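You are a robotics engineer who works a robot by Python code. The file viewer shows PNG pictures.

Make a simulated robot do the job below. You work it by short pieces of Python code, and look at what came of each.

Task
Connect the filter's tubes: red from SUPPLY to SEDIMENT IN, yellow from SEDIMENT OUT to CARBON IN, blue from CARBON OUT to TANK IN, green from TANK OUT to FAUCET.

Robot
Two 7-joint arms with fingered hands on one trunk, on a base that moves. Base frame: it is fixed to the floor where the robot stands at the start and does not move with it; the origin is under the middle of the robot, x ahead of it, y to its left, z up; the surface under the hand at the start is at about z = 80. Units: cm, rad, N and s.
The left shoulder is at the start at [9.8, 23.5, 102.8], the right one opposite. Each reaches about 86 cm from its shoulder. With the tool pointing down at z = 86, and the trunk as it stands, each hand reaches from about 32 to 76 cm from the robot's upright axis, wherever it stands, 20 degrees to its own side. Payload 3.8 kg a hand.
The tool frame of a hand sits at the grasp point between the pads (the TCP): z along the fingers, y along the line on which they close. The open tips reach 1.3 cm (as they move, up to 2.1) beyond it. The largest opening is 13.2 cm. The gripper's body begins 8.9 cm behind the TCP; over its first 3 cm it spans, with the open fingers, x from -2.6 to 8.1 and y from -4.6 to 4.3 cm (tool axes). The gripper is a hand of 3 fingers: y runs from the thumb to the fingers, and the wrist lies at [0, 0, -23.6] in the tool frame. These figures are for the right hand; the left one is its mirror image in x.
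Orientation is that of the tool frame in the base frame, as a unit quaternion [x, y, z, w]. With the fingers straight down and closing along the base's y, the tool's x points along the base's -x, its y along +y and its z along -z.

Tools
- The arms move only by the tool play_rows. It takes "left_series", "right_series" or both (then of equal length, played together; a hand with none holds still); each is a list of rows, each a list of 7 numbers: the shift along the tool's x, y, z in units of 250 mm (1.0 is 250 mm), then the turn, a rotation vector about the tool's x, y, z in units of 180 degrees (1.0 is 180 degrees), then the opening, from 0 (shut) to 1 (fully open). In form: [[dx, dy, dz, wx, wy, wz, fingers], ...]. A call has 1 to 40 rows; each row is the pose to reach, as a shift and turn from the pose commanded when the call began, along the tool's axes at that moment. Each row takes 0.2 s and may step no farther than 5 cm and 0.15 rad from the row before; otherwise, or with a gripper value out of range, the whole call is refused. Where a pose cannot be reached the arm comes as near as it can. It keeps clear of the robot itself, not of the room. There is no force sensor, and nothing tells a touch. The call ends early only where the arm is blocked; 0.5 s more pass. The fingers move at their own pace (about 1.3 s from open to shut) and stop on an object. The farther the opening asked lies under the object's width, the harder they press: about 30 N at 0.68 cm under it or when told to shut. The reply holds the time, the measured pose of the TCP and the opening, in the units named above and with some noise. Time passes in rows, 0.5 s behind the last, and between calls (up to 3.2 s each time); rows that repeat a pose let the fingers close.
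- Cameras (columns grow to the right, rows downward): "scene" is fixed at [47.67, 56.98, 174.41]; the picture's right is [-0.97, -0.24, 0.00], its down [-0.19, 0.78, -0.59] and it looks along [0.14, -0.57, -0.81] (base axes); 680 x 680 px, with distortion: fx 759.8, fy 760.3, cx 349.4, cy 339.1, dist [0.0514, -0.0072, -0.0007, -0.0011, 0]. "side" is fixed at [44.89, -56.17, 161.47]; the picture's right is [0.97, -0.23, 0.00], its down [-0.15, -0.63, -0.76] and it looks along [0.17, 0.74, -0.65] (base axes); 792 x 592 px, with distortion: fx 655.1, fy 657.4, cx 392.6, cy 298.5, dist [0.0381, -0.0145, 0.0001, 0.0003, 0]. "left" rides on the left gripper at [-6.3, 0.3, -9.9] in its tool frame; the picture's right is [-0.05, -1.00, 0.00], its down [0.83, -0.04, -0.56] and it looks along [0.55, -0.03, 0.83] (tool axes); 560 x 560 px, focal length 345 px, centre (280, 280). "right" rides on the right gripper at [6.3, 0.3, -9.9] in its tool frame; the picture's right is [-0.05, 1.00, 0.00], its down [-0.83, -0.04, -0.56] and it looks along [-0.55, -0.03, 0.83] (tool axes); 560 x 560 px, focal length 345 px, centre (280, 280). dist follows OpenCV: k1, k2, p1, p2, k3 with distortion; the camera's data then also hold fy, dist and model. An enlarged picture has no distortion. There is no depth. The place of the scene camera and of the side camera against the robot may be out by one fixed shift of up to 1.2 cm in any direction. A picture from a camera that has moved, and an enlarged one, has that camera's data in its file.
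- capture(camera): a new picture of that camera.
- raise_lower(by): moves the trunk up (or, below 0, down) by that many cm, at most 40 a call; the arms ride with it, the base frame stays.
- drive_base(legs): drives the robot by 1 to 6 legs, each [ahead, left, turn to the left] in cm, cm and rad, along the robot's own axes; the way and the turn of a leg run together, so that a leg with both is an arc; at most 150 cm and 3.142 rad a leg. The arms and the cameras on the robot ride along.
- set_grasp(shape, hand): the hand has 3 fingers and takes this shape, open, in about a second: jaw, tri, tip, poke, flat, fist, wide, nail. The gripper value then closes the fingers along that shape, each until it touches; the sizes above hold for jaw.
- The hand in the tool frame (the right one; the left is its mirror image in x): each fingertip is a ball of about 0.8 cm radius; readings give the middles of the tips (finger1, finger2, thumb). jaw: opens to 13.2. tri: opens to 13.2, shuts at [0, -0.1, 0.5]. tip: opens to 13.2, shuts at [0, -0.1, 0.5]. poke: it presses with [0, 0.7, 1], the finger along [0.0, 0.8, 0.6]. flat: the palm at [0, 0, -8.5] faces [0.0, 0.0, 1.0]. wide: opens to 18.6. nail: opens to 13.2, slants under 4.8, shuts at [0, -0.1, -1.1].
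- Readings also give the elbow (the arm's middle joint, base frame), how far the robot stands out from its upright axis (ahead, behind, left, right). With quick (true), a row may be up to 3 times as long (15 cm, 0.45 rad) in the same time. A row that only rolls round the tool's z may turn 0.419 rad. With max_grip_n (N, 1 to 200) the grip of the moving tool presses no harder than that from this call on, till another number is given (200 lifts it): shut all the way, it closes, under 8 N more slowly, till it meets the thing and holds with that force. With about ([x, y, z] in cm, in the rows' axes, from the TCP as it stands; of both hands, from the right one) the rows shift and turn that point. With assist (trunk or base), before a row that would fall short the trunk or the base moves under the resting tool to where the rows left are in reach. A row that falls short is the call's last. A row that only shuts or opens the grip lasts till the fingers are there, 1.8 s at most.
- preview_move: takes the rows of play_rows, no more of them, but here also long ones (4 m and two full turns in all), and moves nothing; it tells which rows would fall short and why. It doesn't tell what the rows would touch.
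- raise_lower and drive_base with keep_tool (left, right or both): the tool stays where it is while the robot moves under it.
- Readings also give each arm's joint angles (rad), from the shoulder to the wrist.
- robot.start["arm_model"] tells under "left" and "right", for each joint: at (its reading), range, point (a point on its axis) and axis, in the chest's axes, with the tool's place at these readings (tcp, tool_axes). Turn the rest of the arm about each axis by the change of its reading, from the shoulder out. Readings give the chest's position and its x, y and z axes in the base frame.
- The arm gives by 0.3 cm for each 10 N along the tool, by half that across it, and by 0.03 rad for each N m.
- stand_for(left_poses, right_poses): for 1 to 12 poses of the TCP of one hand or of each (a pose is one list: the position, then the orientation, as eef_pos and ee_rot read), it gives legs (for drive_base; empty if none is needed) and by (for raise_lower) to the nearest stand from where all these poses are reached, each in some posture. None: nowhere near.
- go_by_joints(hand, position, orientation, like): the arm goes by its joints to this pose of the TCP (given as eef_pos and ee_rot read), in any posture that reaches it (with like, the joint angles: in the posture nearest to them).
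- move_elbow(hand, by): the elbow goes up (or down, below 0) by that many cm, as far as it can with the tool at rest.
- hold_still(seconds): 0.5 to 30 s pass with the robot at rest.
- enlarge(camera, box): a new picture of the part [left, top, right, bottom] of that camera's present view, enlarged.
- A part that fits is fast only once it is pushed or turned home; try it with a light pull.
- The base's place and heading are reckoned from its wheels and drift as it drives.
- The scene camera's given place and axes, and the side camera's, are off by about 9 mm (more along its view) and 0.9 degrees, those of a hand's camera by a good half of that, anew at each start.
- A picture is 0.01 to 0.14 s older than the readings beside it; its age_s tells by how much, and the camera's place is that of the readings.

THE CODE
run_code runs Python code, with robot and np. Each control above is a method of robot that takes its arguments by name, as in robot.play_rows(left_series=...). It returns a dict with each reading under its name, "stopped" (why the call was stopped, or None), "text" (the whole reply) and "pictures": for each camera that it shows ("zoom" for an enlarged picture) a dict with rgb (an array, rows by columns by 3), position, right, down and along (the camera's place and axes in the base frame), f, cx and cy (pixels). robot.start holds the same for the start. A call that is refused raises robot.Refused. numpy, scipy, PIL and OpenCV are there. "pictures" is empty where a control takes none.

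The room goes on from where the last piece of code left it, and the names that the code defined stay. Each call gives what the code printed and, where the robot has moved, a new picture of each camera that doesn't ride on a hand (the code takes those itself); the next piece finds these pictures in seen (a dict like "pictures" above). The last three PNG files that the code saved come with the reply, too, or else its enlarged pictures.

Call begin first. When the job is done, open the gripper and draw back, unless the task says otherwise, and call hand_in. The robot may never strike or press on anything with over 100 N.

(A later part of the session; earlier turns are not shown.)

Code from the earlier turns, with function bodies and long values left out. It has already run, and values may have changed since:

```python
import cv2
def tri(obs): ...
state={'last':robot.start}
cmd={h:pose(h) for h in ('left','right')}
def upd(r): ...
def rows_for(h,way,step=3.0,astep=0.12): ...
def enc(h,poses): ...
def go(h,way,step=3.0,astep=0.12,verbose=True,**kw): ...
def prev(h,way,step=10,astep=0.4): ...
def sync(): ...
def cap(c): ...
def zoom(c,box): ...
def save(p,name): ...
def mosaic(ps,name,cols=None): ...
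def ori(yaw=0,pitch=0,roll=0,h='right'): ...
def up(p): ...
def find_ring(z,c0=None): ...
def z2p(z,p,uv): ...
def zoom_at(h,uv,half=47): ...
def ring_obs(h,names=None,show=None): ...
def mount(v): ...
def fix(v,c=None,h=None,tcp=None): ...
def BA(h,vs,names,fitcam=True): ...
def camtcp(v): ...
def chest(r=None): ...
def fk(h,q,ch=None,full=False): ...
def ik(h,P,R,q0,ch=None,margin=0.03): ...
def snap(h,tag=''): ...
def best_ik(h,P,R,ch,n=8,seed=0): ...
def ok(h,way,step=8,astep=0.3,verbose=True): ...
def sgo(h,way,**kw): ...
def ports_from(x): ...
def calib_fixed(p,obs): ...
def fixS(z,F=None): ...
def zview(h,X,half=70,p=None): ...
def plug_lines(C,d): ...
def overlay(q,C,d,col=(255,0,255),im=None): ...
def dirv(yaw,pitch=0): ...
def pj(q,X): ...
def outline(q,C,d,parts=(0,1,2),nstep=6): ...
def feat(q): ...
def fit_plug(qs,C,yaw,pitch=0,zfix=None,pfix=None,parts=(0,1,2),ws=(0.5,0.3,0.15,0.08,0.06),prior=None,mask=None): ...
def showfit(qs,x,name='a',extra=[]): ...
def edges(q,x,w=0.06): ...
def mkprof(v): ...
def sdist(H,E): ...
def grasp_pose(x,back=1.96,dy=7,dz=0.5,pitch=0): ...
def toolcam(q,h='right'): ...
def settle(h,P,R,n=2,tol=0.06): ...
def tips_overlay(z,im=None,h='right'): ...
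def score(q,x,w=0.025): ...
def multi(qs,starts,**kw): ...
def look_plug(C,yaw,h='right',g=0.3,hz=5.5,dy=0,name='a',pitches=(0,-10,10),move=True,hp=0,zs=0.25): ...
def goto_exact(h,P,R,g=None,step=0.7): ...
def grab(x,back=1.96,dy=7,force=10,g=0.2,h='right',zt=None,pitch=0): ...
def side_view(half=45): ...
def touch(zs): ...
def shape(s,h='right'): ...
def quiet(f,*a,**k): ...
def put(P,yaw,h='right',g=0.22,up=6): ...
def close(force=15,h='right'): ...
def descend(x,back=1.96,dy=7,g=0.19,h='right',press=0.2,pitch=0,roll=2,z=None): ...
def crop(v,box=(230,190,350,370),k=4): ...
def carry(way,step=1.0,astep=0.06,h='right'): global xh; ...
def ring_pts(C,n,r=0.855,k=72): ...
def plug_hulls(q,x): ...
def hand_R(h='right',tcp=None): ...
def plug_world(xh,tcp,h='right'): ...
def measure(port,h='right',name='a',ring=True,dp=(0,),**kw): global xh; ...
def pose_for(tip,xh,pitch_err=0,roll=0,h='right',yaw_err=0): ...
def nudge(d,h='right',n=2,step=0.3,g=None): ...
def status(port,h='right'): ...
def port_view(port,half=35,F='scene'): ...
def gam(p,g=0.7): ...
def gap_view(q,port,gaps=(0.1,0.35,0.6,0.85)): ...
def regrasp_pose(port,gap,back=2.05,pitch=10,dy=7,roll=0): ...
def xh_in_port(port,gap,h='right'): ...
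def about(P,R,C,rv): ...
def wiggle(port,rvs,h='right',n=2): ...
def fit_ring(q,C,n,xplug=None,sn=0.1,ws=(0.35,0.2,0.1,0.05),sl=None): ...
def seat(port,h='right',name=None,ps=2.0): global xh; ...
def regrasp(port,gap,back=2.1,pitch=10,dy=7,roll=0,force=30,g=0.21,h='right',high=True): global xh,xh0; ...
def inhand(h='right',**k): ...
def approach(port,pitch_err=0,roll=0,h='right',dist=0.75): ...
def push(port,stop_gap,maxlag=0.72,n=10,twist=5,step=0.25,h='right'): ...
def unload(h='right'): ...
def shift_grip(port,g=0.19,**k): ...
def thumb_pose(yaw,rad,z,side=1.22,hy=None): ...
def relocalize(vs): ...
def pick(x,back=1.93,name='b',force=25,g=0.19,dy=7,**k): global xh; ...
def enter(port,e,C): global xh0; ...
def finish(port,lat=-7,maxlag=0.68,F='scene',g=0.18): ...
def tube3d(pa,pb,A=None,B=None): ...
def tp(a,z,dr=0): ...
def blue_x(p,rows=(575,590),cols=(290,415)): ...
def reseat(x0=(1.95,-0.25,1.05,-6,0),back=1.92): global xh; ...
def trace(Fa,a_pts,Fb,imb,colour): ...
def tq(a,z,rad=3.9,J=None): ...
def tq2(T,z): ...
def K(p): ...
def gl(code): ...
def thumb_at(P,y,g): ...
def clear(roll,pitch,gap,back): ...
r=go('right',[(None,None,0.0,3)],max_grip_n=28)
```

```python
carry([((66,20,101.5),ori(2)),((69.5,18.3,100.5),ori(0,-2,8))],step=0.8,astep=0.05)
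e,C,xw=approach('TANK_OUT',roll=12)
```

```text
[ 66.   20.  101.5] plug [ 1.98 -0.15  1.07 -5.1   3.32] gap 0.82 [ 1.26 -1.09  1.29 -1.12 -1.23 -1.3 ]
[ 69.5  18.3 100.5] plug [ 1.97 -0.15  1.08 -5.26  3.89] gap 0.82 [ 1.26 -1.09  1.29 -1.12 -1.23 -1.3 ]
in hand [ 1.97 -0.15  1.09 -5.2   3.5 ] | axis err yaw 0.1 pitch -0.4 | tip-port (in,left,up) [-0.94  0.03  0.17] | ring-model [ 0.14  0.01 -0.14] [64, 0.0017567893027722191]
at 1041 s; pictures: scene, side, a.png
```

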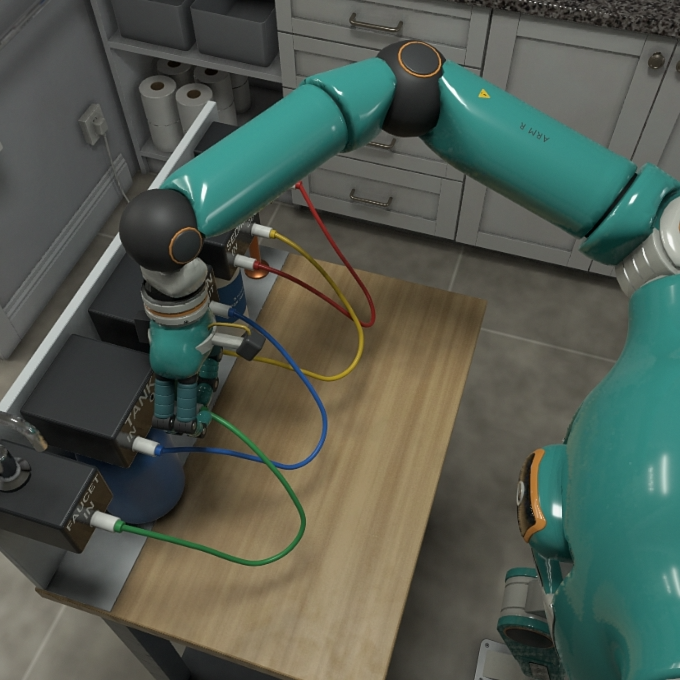

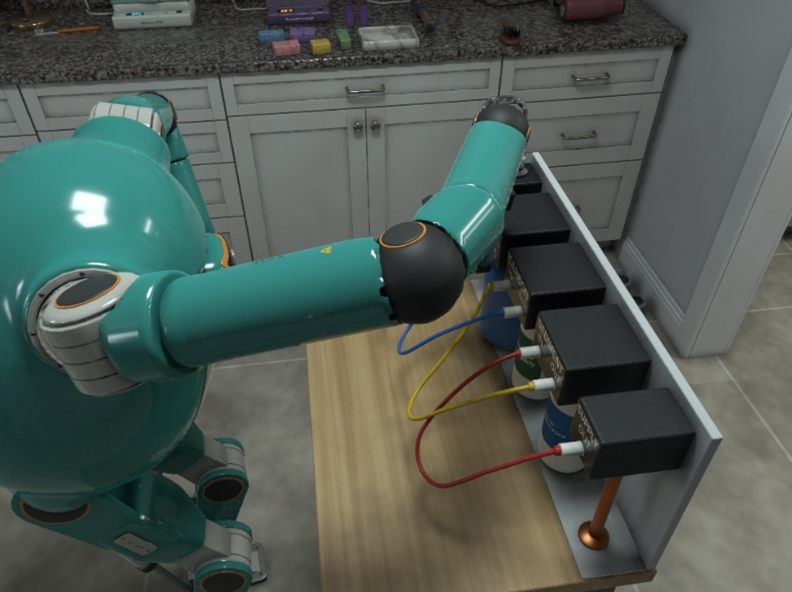

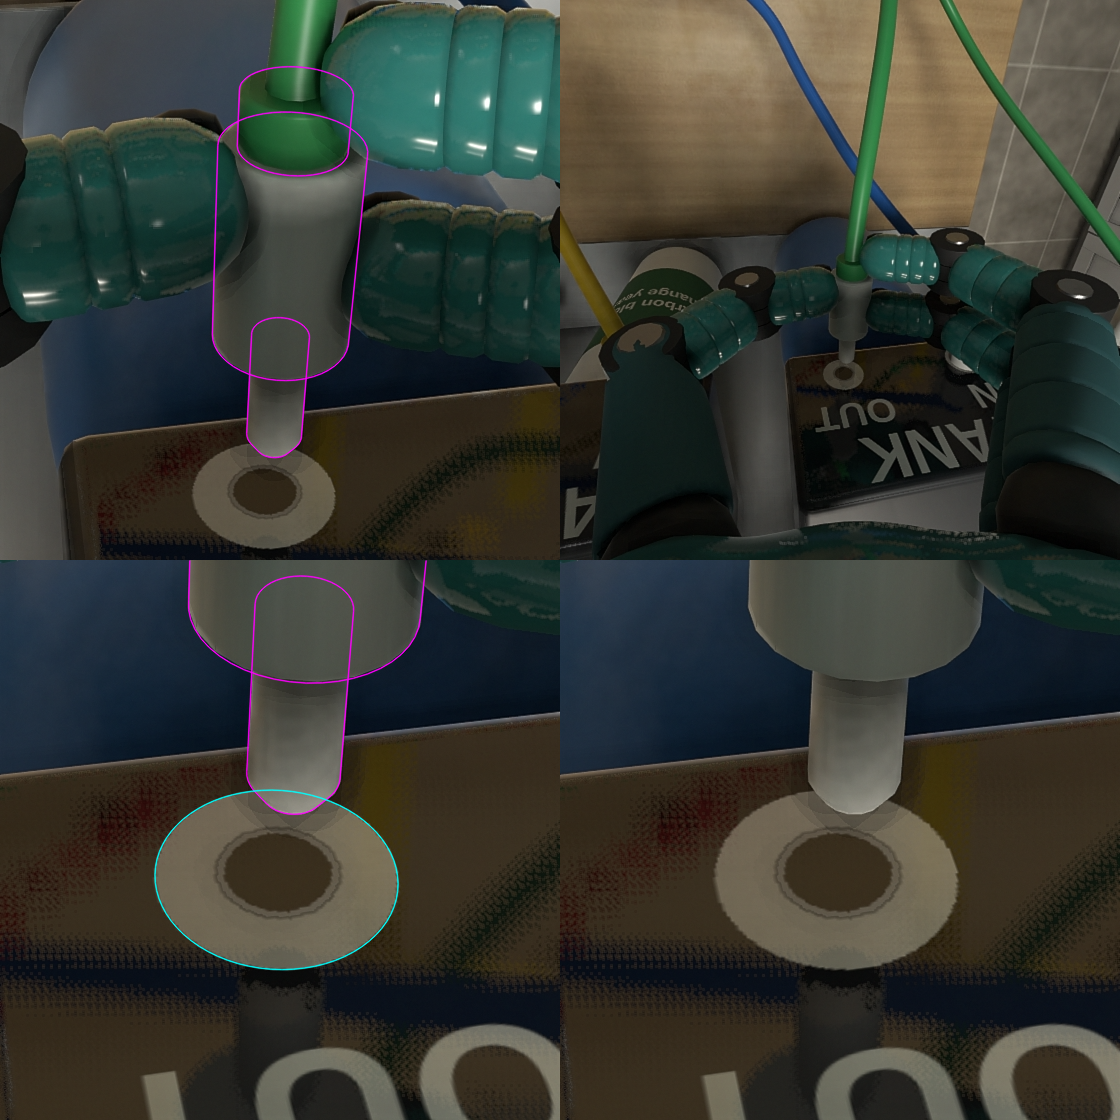

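```python
ims=enter('TANK_OUT',e,C)
if abs(state['lag'][0]-state['lag0'][0])<0.3:
    ims+=push('TANK_OUT',0.7,maxlag=0.6)
mosaic([ims[1],ims[2],ims[-1]],'a')
```

```text
tip (if no slip) [-0.29  0.02 -0.06] lag [-0.16  0.07 -0.05] gap 0.81
tip (if no slip) [ 0.28 -0.    0.02] lag [-0.02  0.05  0.02] gap 0.81
hand [ 1.95 -0.14  1.09 -5.24  3.59] | front-ring [-1.2   0.01  0.  ] GAP 1.19 | ring-model [ 0.04 -0.14 -0.  ] 60 | lag [-0.15 -0.07 -0.02] grip 0.76
lag0 [-0.13  0.05 -0.04]
hand [ 1.96 -0.13  1.09 -4.96  3.56] | front-ring [-0.99  0.04 -0.11] GAP 1.08 | ring-model [ 0.05 -0.05  0.06] 57 | lag [-0.19  0.03 -0.08] grip 0.75
hand [ 1.96 -0.13  1.09 -5.12  3.53] | front-ring [-0.67  0.03 -0.09] GAP 0.74 | ring-model [0.04 0.   0.14] 40 | lag [-0.13  0.08  0.03] grip 0.75
hand [ 1.95 -0.14  1.09 -5.26  3.53] | front-ring [-0.61  0.01 -0.01] GAP 0.62 | ring-model [ 0.02 -0.06 -0.06] 38 | lag [-0.33  0.01 -0.08] grip 0.75
at 1046 s; pictures: scene, side, a.png
```

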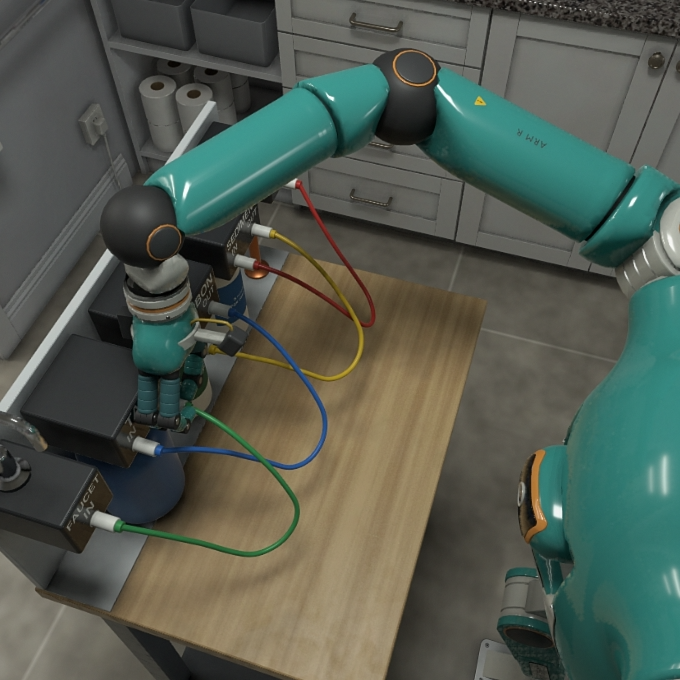

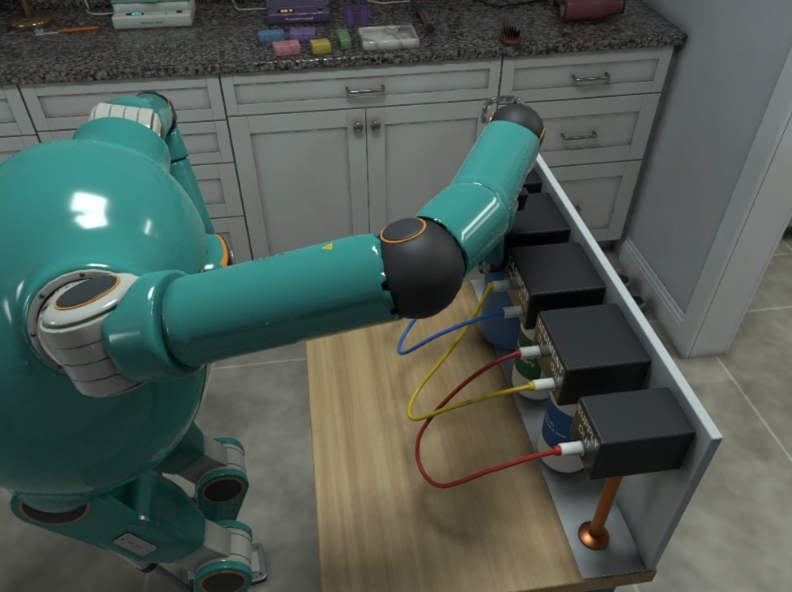

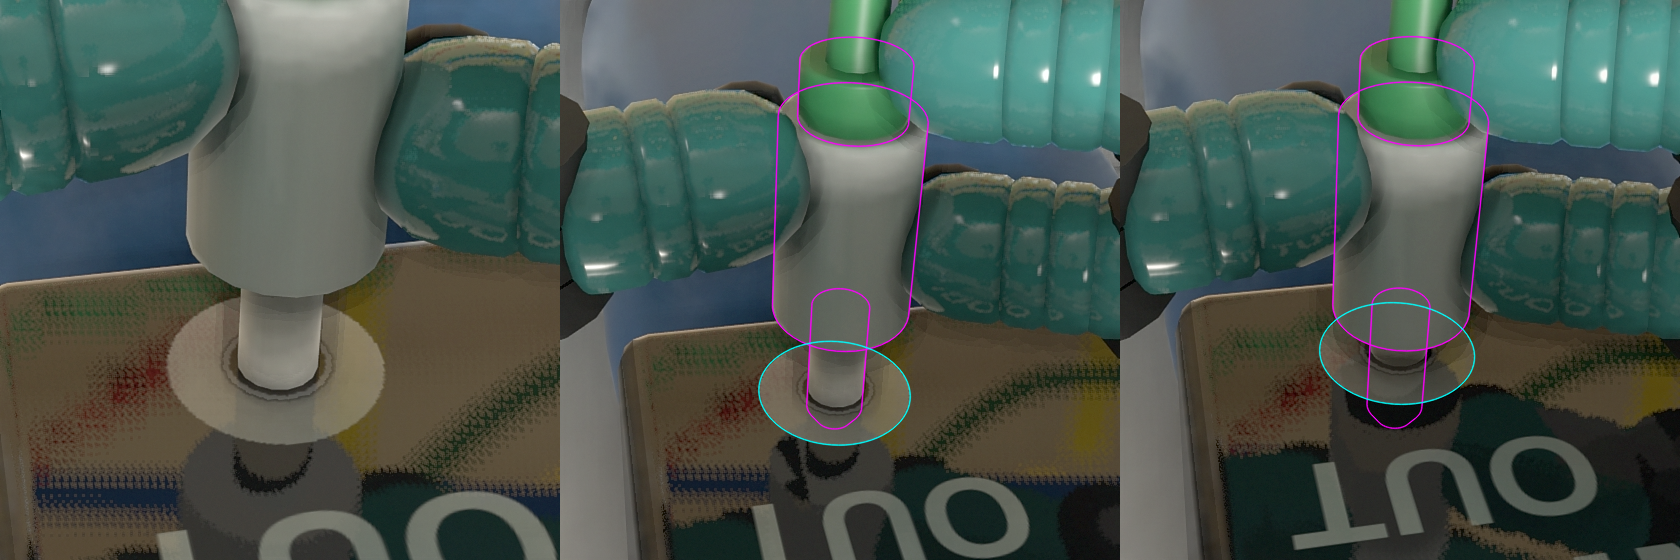

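```python
ims=shift_grip('TANK_OUT',back=2.05,pitch=7,roll=12,g=0.18)
ims+=push('TANK_OUT',0.03,n=8)
mosaic([ims[0]]+ims[-2:],'a')
```

```text
TANK_OUT gap 0.69 yaw 0.0 pitch 0.0 ring-model [0.   0.06 0.02] 39
correct [-0.   -0.05 -0.05]
right at [75.09 18.05 99.22] err [-0.17  0.02 -0.12] 0.003 gap 0.91 t 1053.4
[[1.22, 1.1, -1.2], [-1.26, 1.17, -1.2], [0.0, -1.24, -1.33]]
xh0 [ 2.09 -0.24  1.1  -6.83 -5.71]
hand [ 2.11 -0.23  1.08 -7.15 -6.17] | front-ring [-0.66  0.    0.08] GAP 0.56 | ring-model [-0.01  0.01 -0.09] 36 | lag [-0.11  0.07 -0.11] grip 0.91
hand [ 2.06 -0.22  1.1  -7.18 -5.73] | front-ring [-0.69 -0.01  0.12] GAP 0.56 | ring-model [-0.01 -0.06 -0.12] 37 | lag [-0.34 -0.02 -0.11] grip 0.89
hand [ 2.07 -0.25  1.08 -7.76 -6.3 ] | front-ring [-0.63  0.01  0.1 ] GAP 0.52 | ring-model [-0.   -0.01 -0.08] 35 | lag [-0.54  0.08 -0.07] grip 0.89
hand [ 2.06 -0.24  1.08 -7.98 -6.12] | front-ring [-0.46  0.01  0.09] GAP 0.35 | ring-model [ 0.   -0.05 -0.05] 34 | lag [-0.59  0.02 -0.05] grip 0.88
hand [ 2.03 -0.23  1.1  -8.06 -5.76] | front-ring [-0.17  0.01  0.06] GAP 0.11 | ring-model [ 0.01 -0.07 -0.01] 35 | lag [-0.46 -0.   -0.05] grip 0.85
hand [ 2.06 -0.25  1.09 -8.15 -6.3 ] | front-ring [-0.11  0.02  0.06] GAP 0.04 | ring-model [ 0.   -0.11 -0.  ] 35 | lag [-0.68 -0.02 -0.03] grip 0.85
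hand [ 2.04 -0.23  1.1  -7.75 -5.76] | front-ring [0.   0.01 0.03] GAP -0.04 | ring-model [ 0.01 -0.13 -0.03] 35 | lag [-0.65 -0.07 -0.1 ] grip 0.85
at 1063 s; pictures: scene, side, a.png
```

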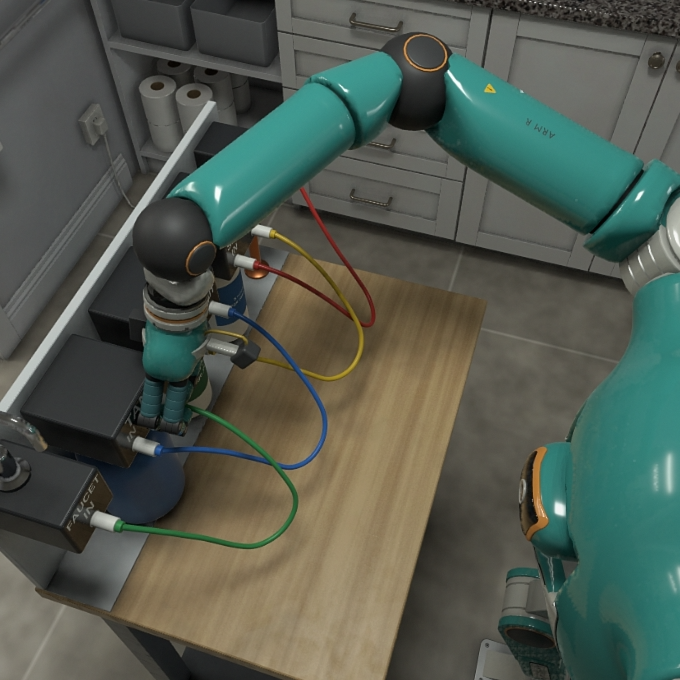

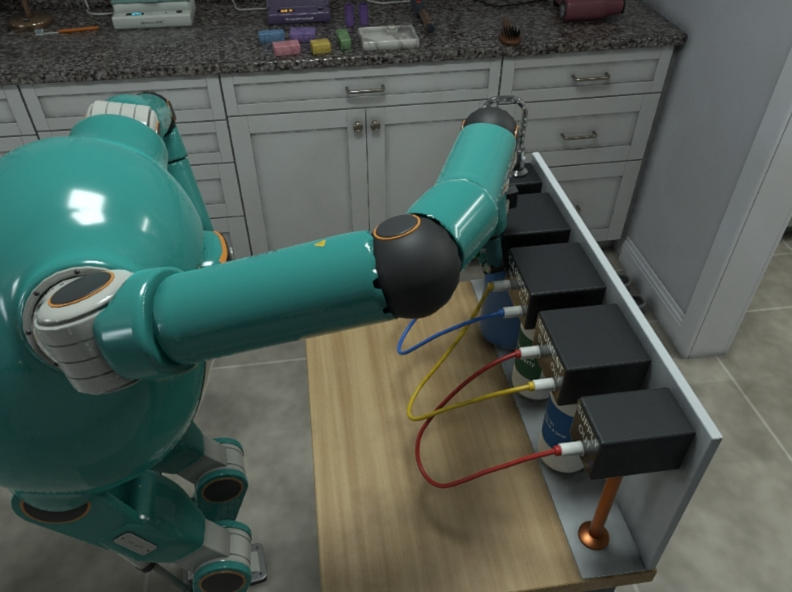

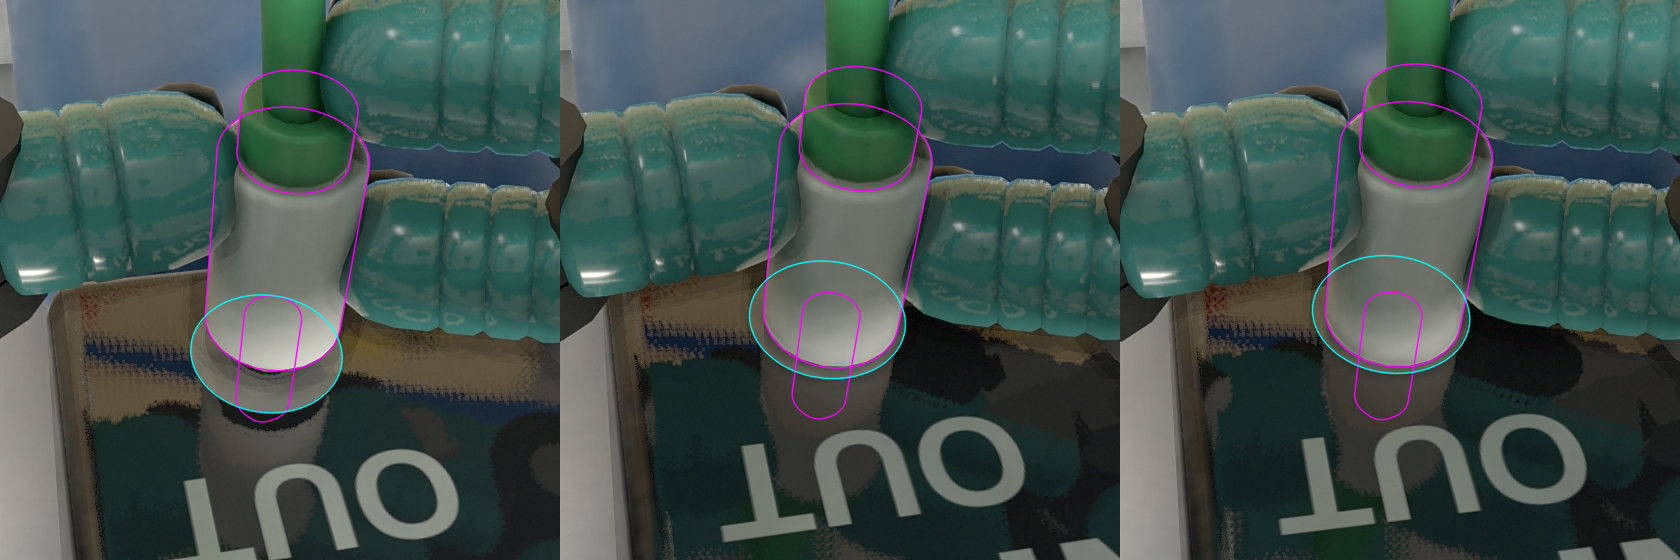

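```python
finish('TANK_OUT',lat=-5)
```

```text
hand [ 1.98 -0.22  1.11 -7.92 -5.25] | front-ring [-0.05  0.01  0.04] GAP 0.00 | ring-model [ 0.01 -0.12 -0.05] 35 | lag [-0.73 -0.06 -0.11] grip 0.86
pull:
hand [ 2.07 -0.21  1.09 -7.51 -5.89] | front-ring [-0.07 -0.01  0.08] GAP -0.02 | ring-model [ 0.   -0.13 -0.  ] 34 | lag [ 0.05 -0.1  -0.02] grip 0.84
right at [ 69.15  13.3  108.62] err [-0.26  0.    0.12] 0.005 gap 2.52 t 1070.8
TANK_OUT gap 0.05 yaw -0.8 pitch -0.1 ring-model [-0.    0.3   0.12] 36
at 1071 s; pictures: scene, side, a.png
```

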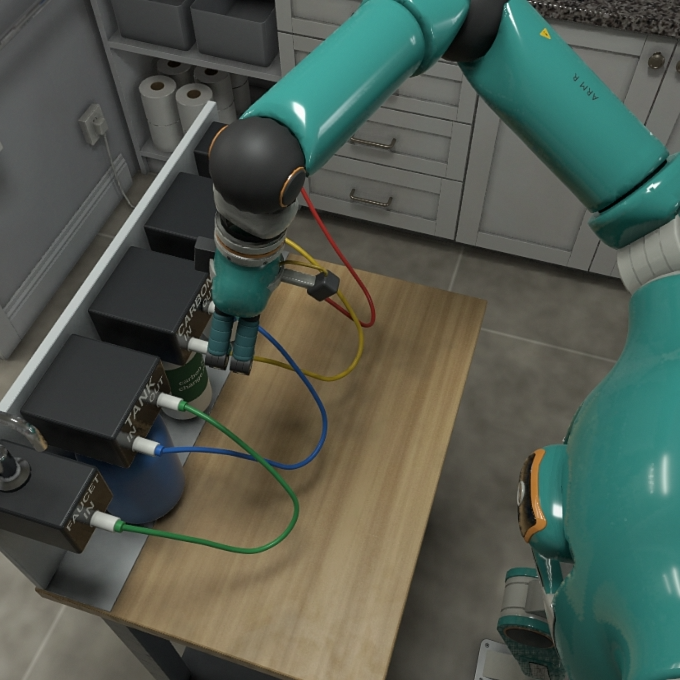

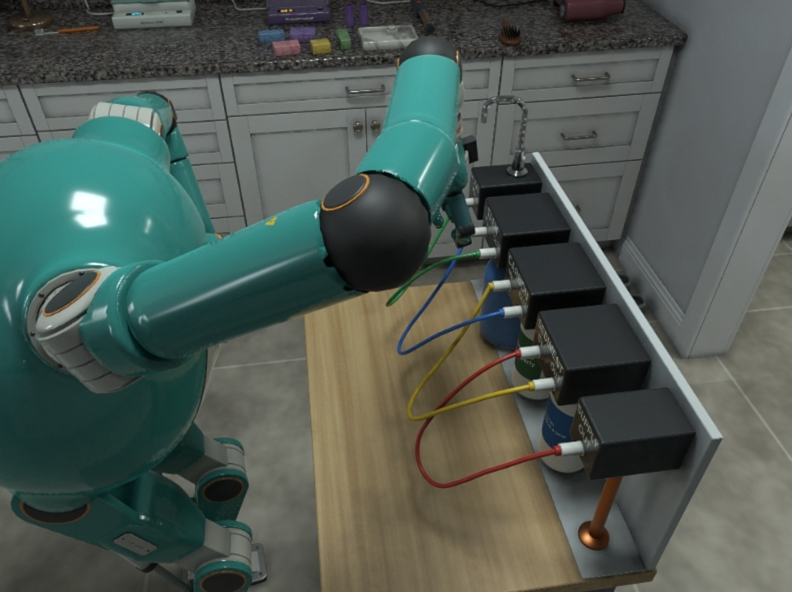

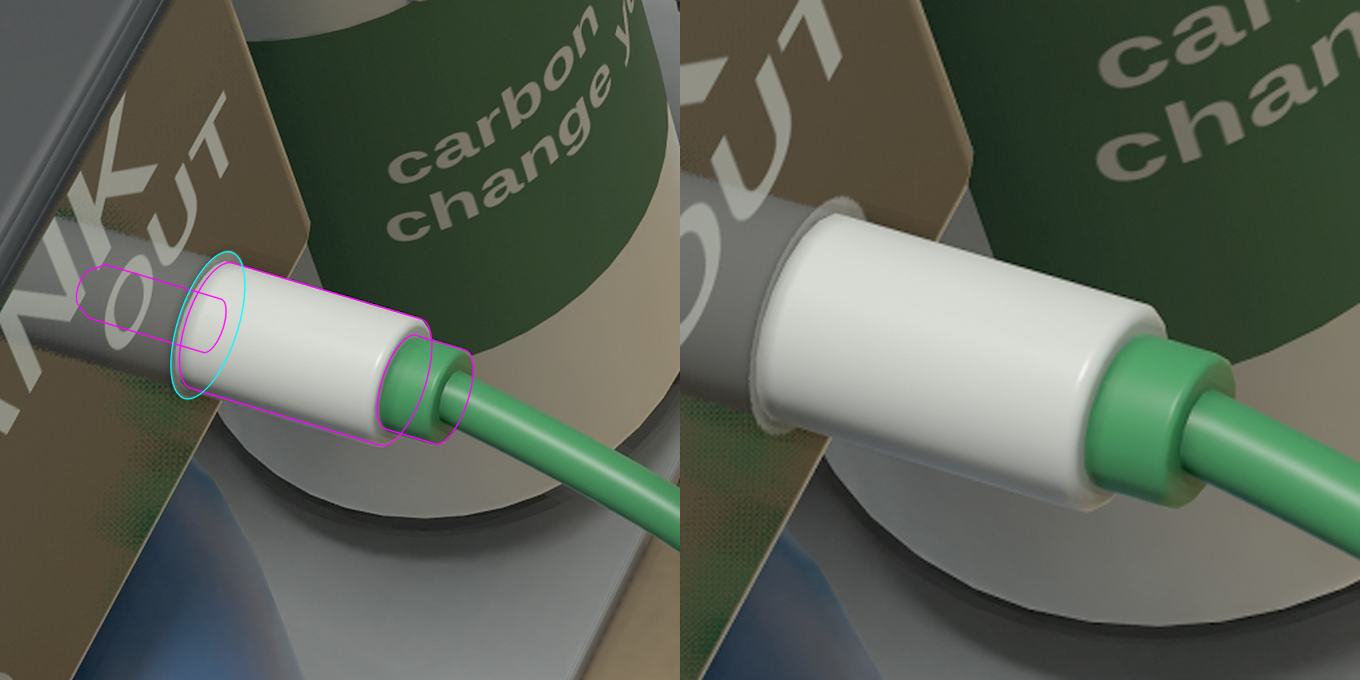

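```python
sgo('right',[((60,6,109),ori(0,5),0.3),((49,-8,106),ori(0,0),0.6)],step=2.5)
shape('jaw')
upd(robot.hold_still(seconds=5))
ims=[]
for port in ('SUP','SED_IN','SED_OUT','CAR_IN','CAR_OUT','TANK_IN','TANK_OUT','FAU'):
    z=port_view(port,F='scene'); g,x,im=gap_view(z,port,gaps=(0.02,0.15,0.3)); ims.append(cv2.resize(gam(port_view(port,38,'scene')),(420,420),interpolation=cv2.INTER_AREA))
mosaic(ims,'a',4)
save(gam(zoom('side',(470,290,650,480))),'b')
save(gam(zoom('scene',(180,130,340,290))),'c')
```

```text
right at [ 48.85  -7.95 106.15] err [-0.15  0.05  0.15] 0.003 gap 7.91 t 1073.9
SUP gap 0.08 yaw -1.3 pitch -1.2 ring-model [-0.   -0.08 -0.33] 36
SED_IN gap 0.08 yaw -1.2 pitch -0.1 ring-model [-0.    0.25  0.04] 35
SED_OUT gap 0.08 yaw -1.3 pitch 0.0 ring-model [-0.   -0.08 -0.28] 34
CAR_IN gap 0.07 yaw -0.7 pitch -0.9 ring-model [-0.    0.33  0.17] 35
CAR_OUT gap 0.07 yaw -0.5 pitch 0.3 ring-model [-0.    0.16  0.  ] 35
TANK_IN gap 0.06 yaw -1.3 pitch -0.3 ring-model [-0.    0.41  0.25] 36
TANK_OUT gap 0.05 yaw -0.8 pitch -0.2 ring-model [-0.    0.3   0.12] 36
FAU gap 0.08 yaw -0.6 pitch -0.3 ring-model [-0.    0.41  0.24] 37
at 1080 s; pictures: scene, side, a.png, b.png, c.png
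```

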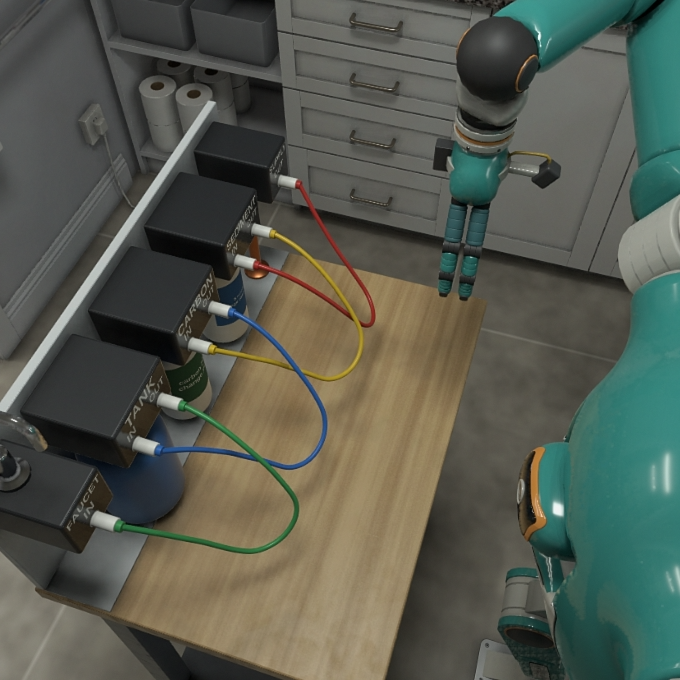

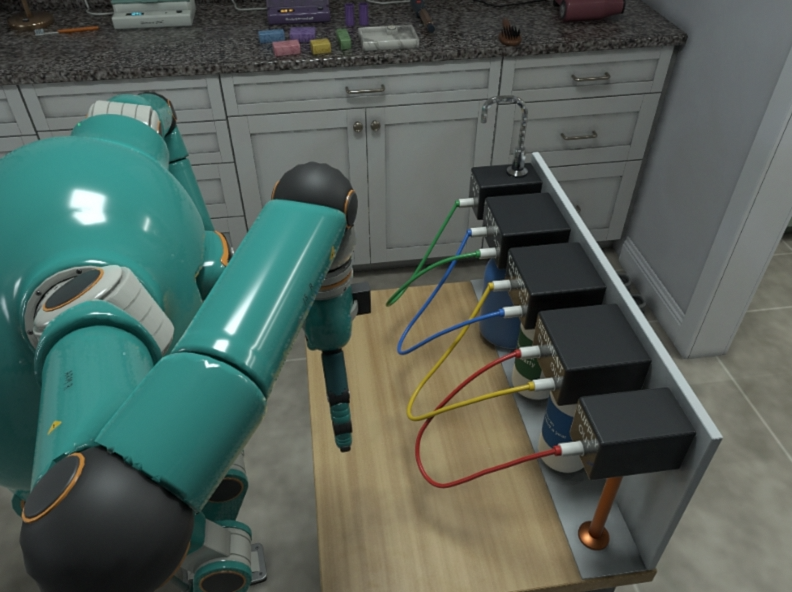

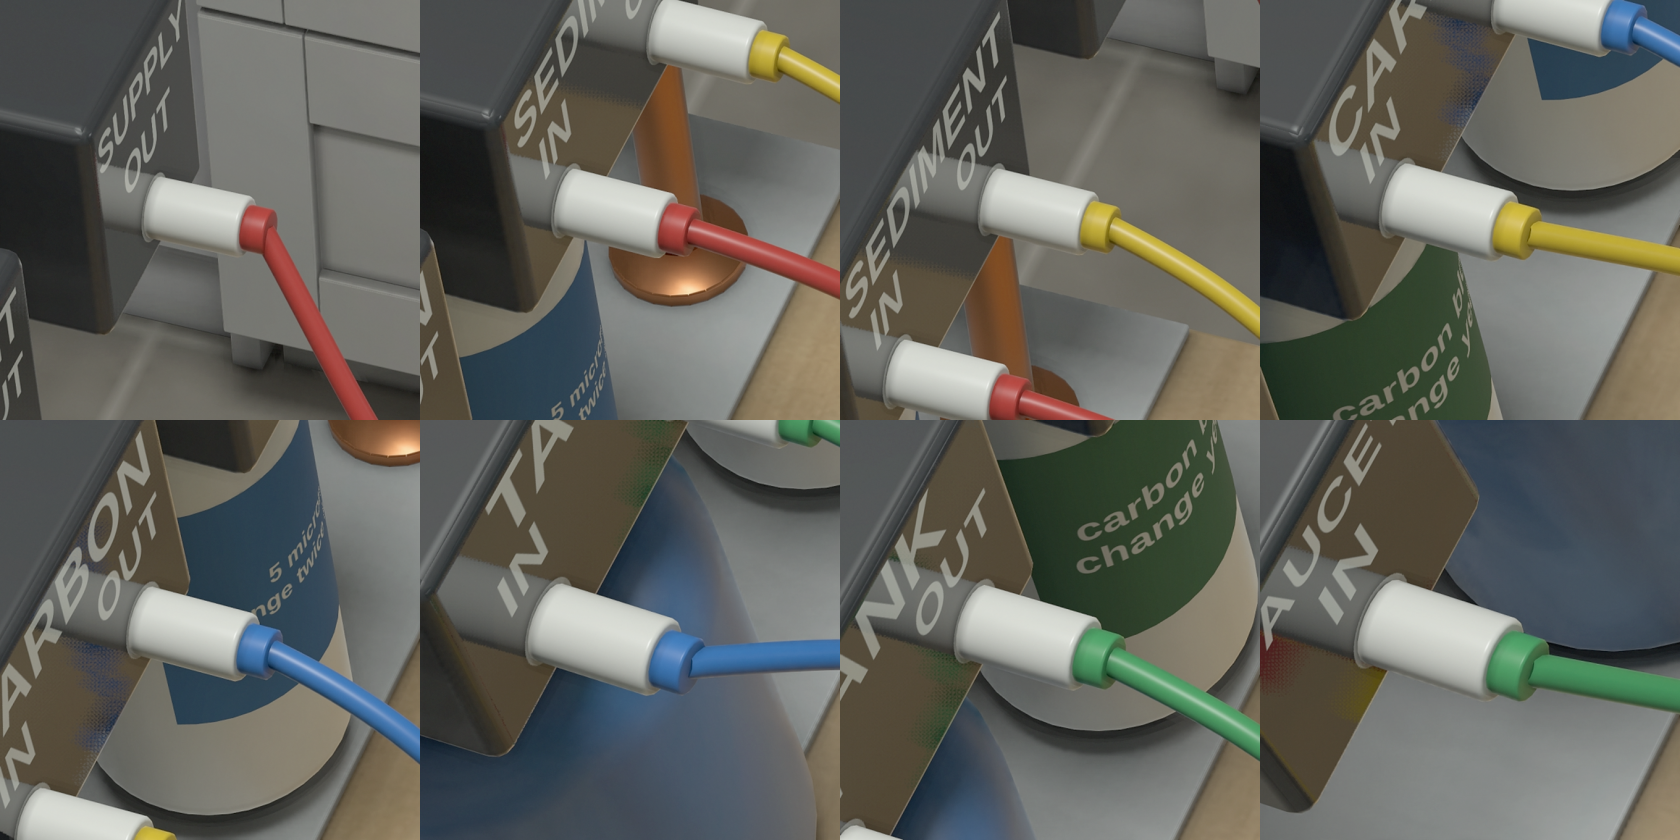

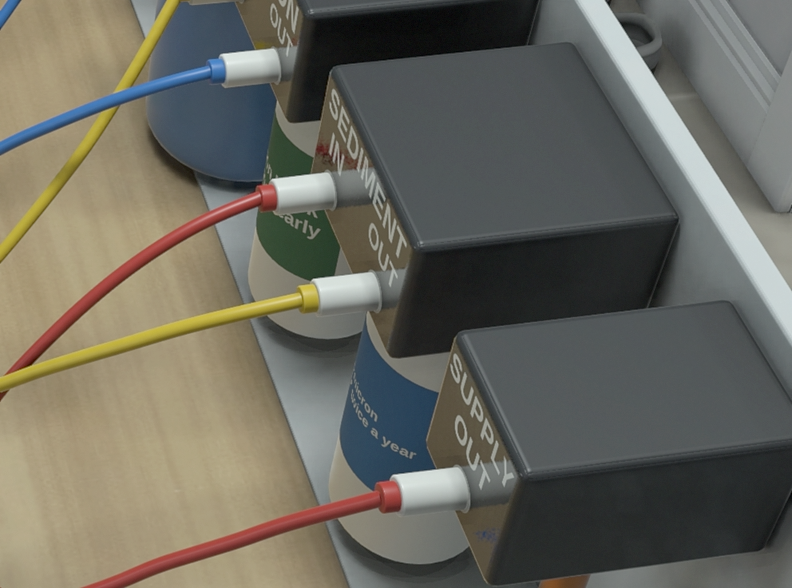

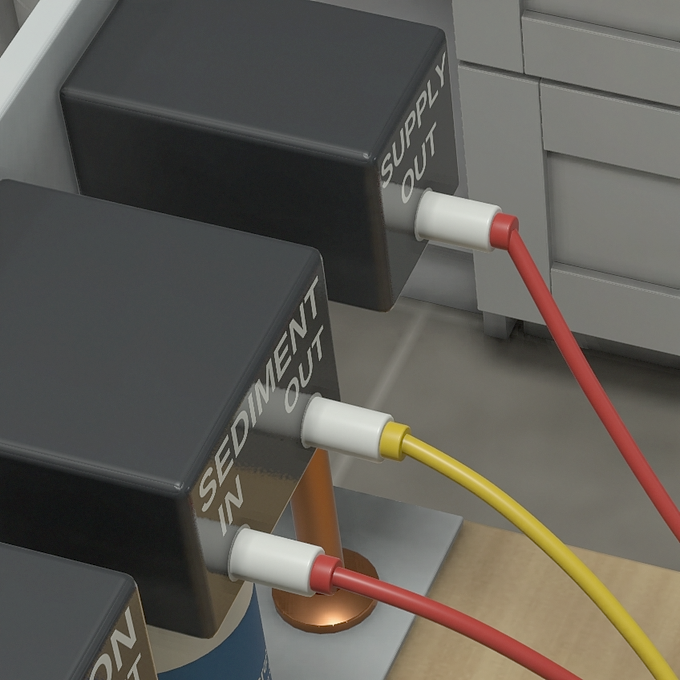

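Request:
hand_in()

```text
Handed in.
```

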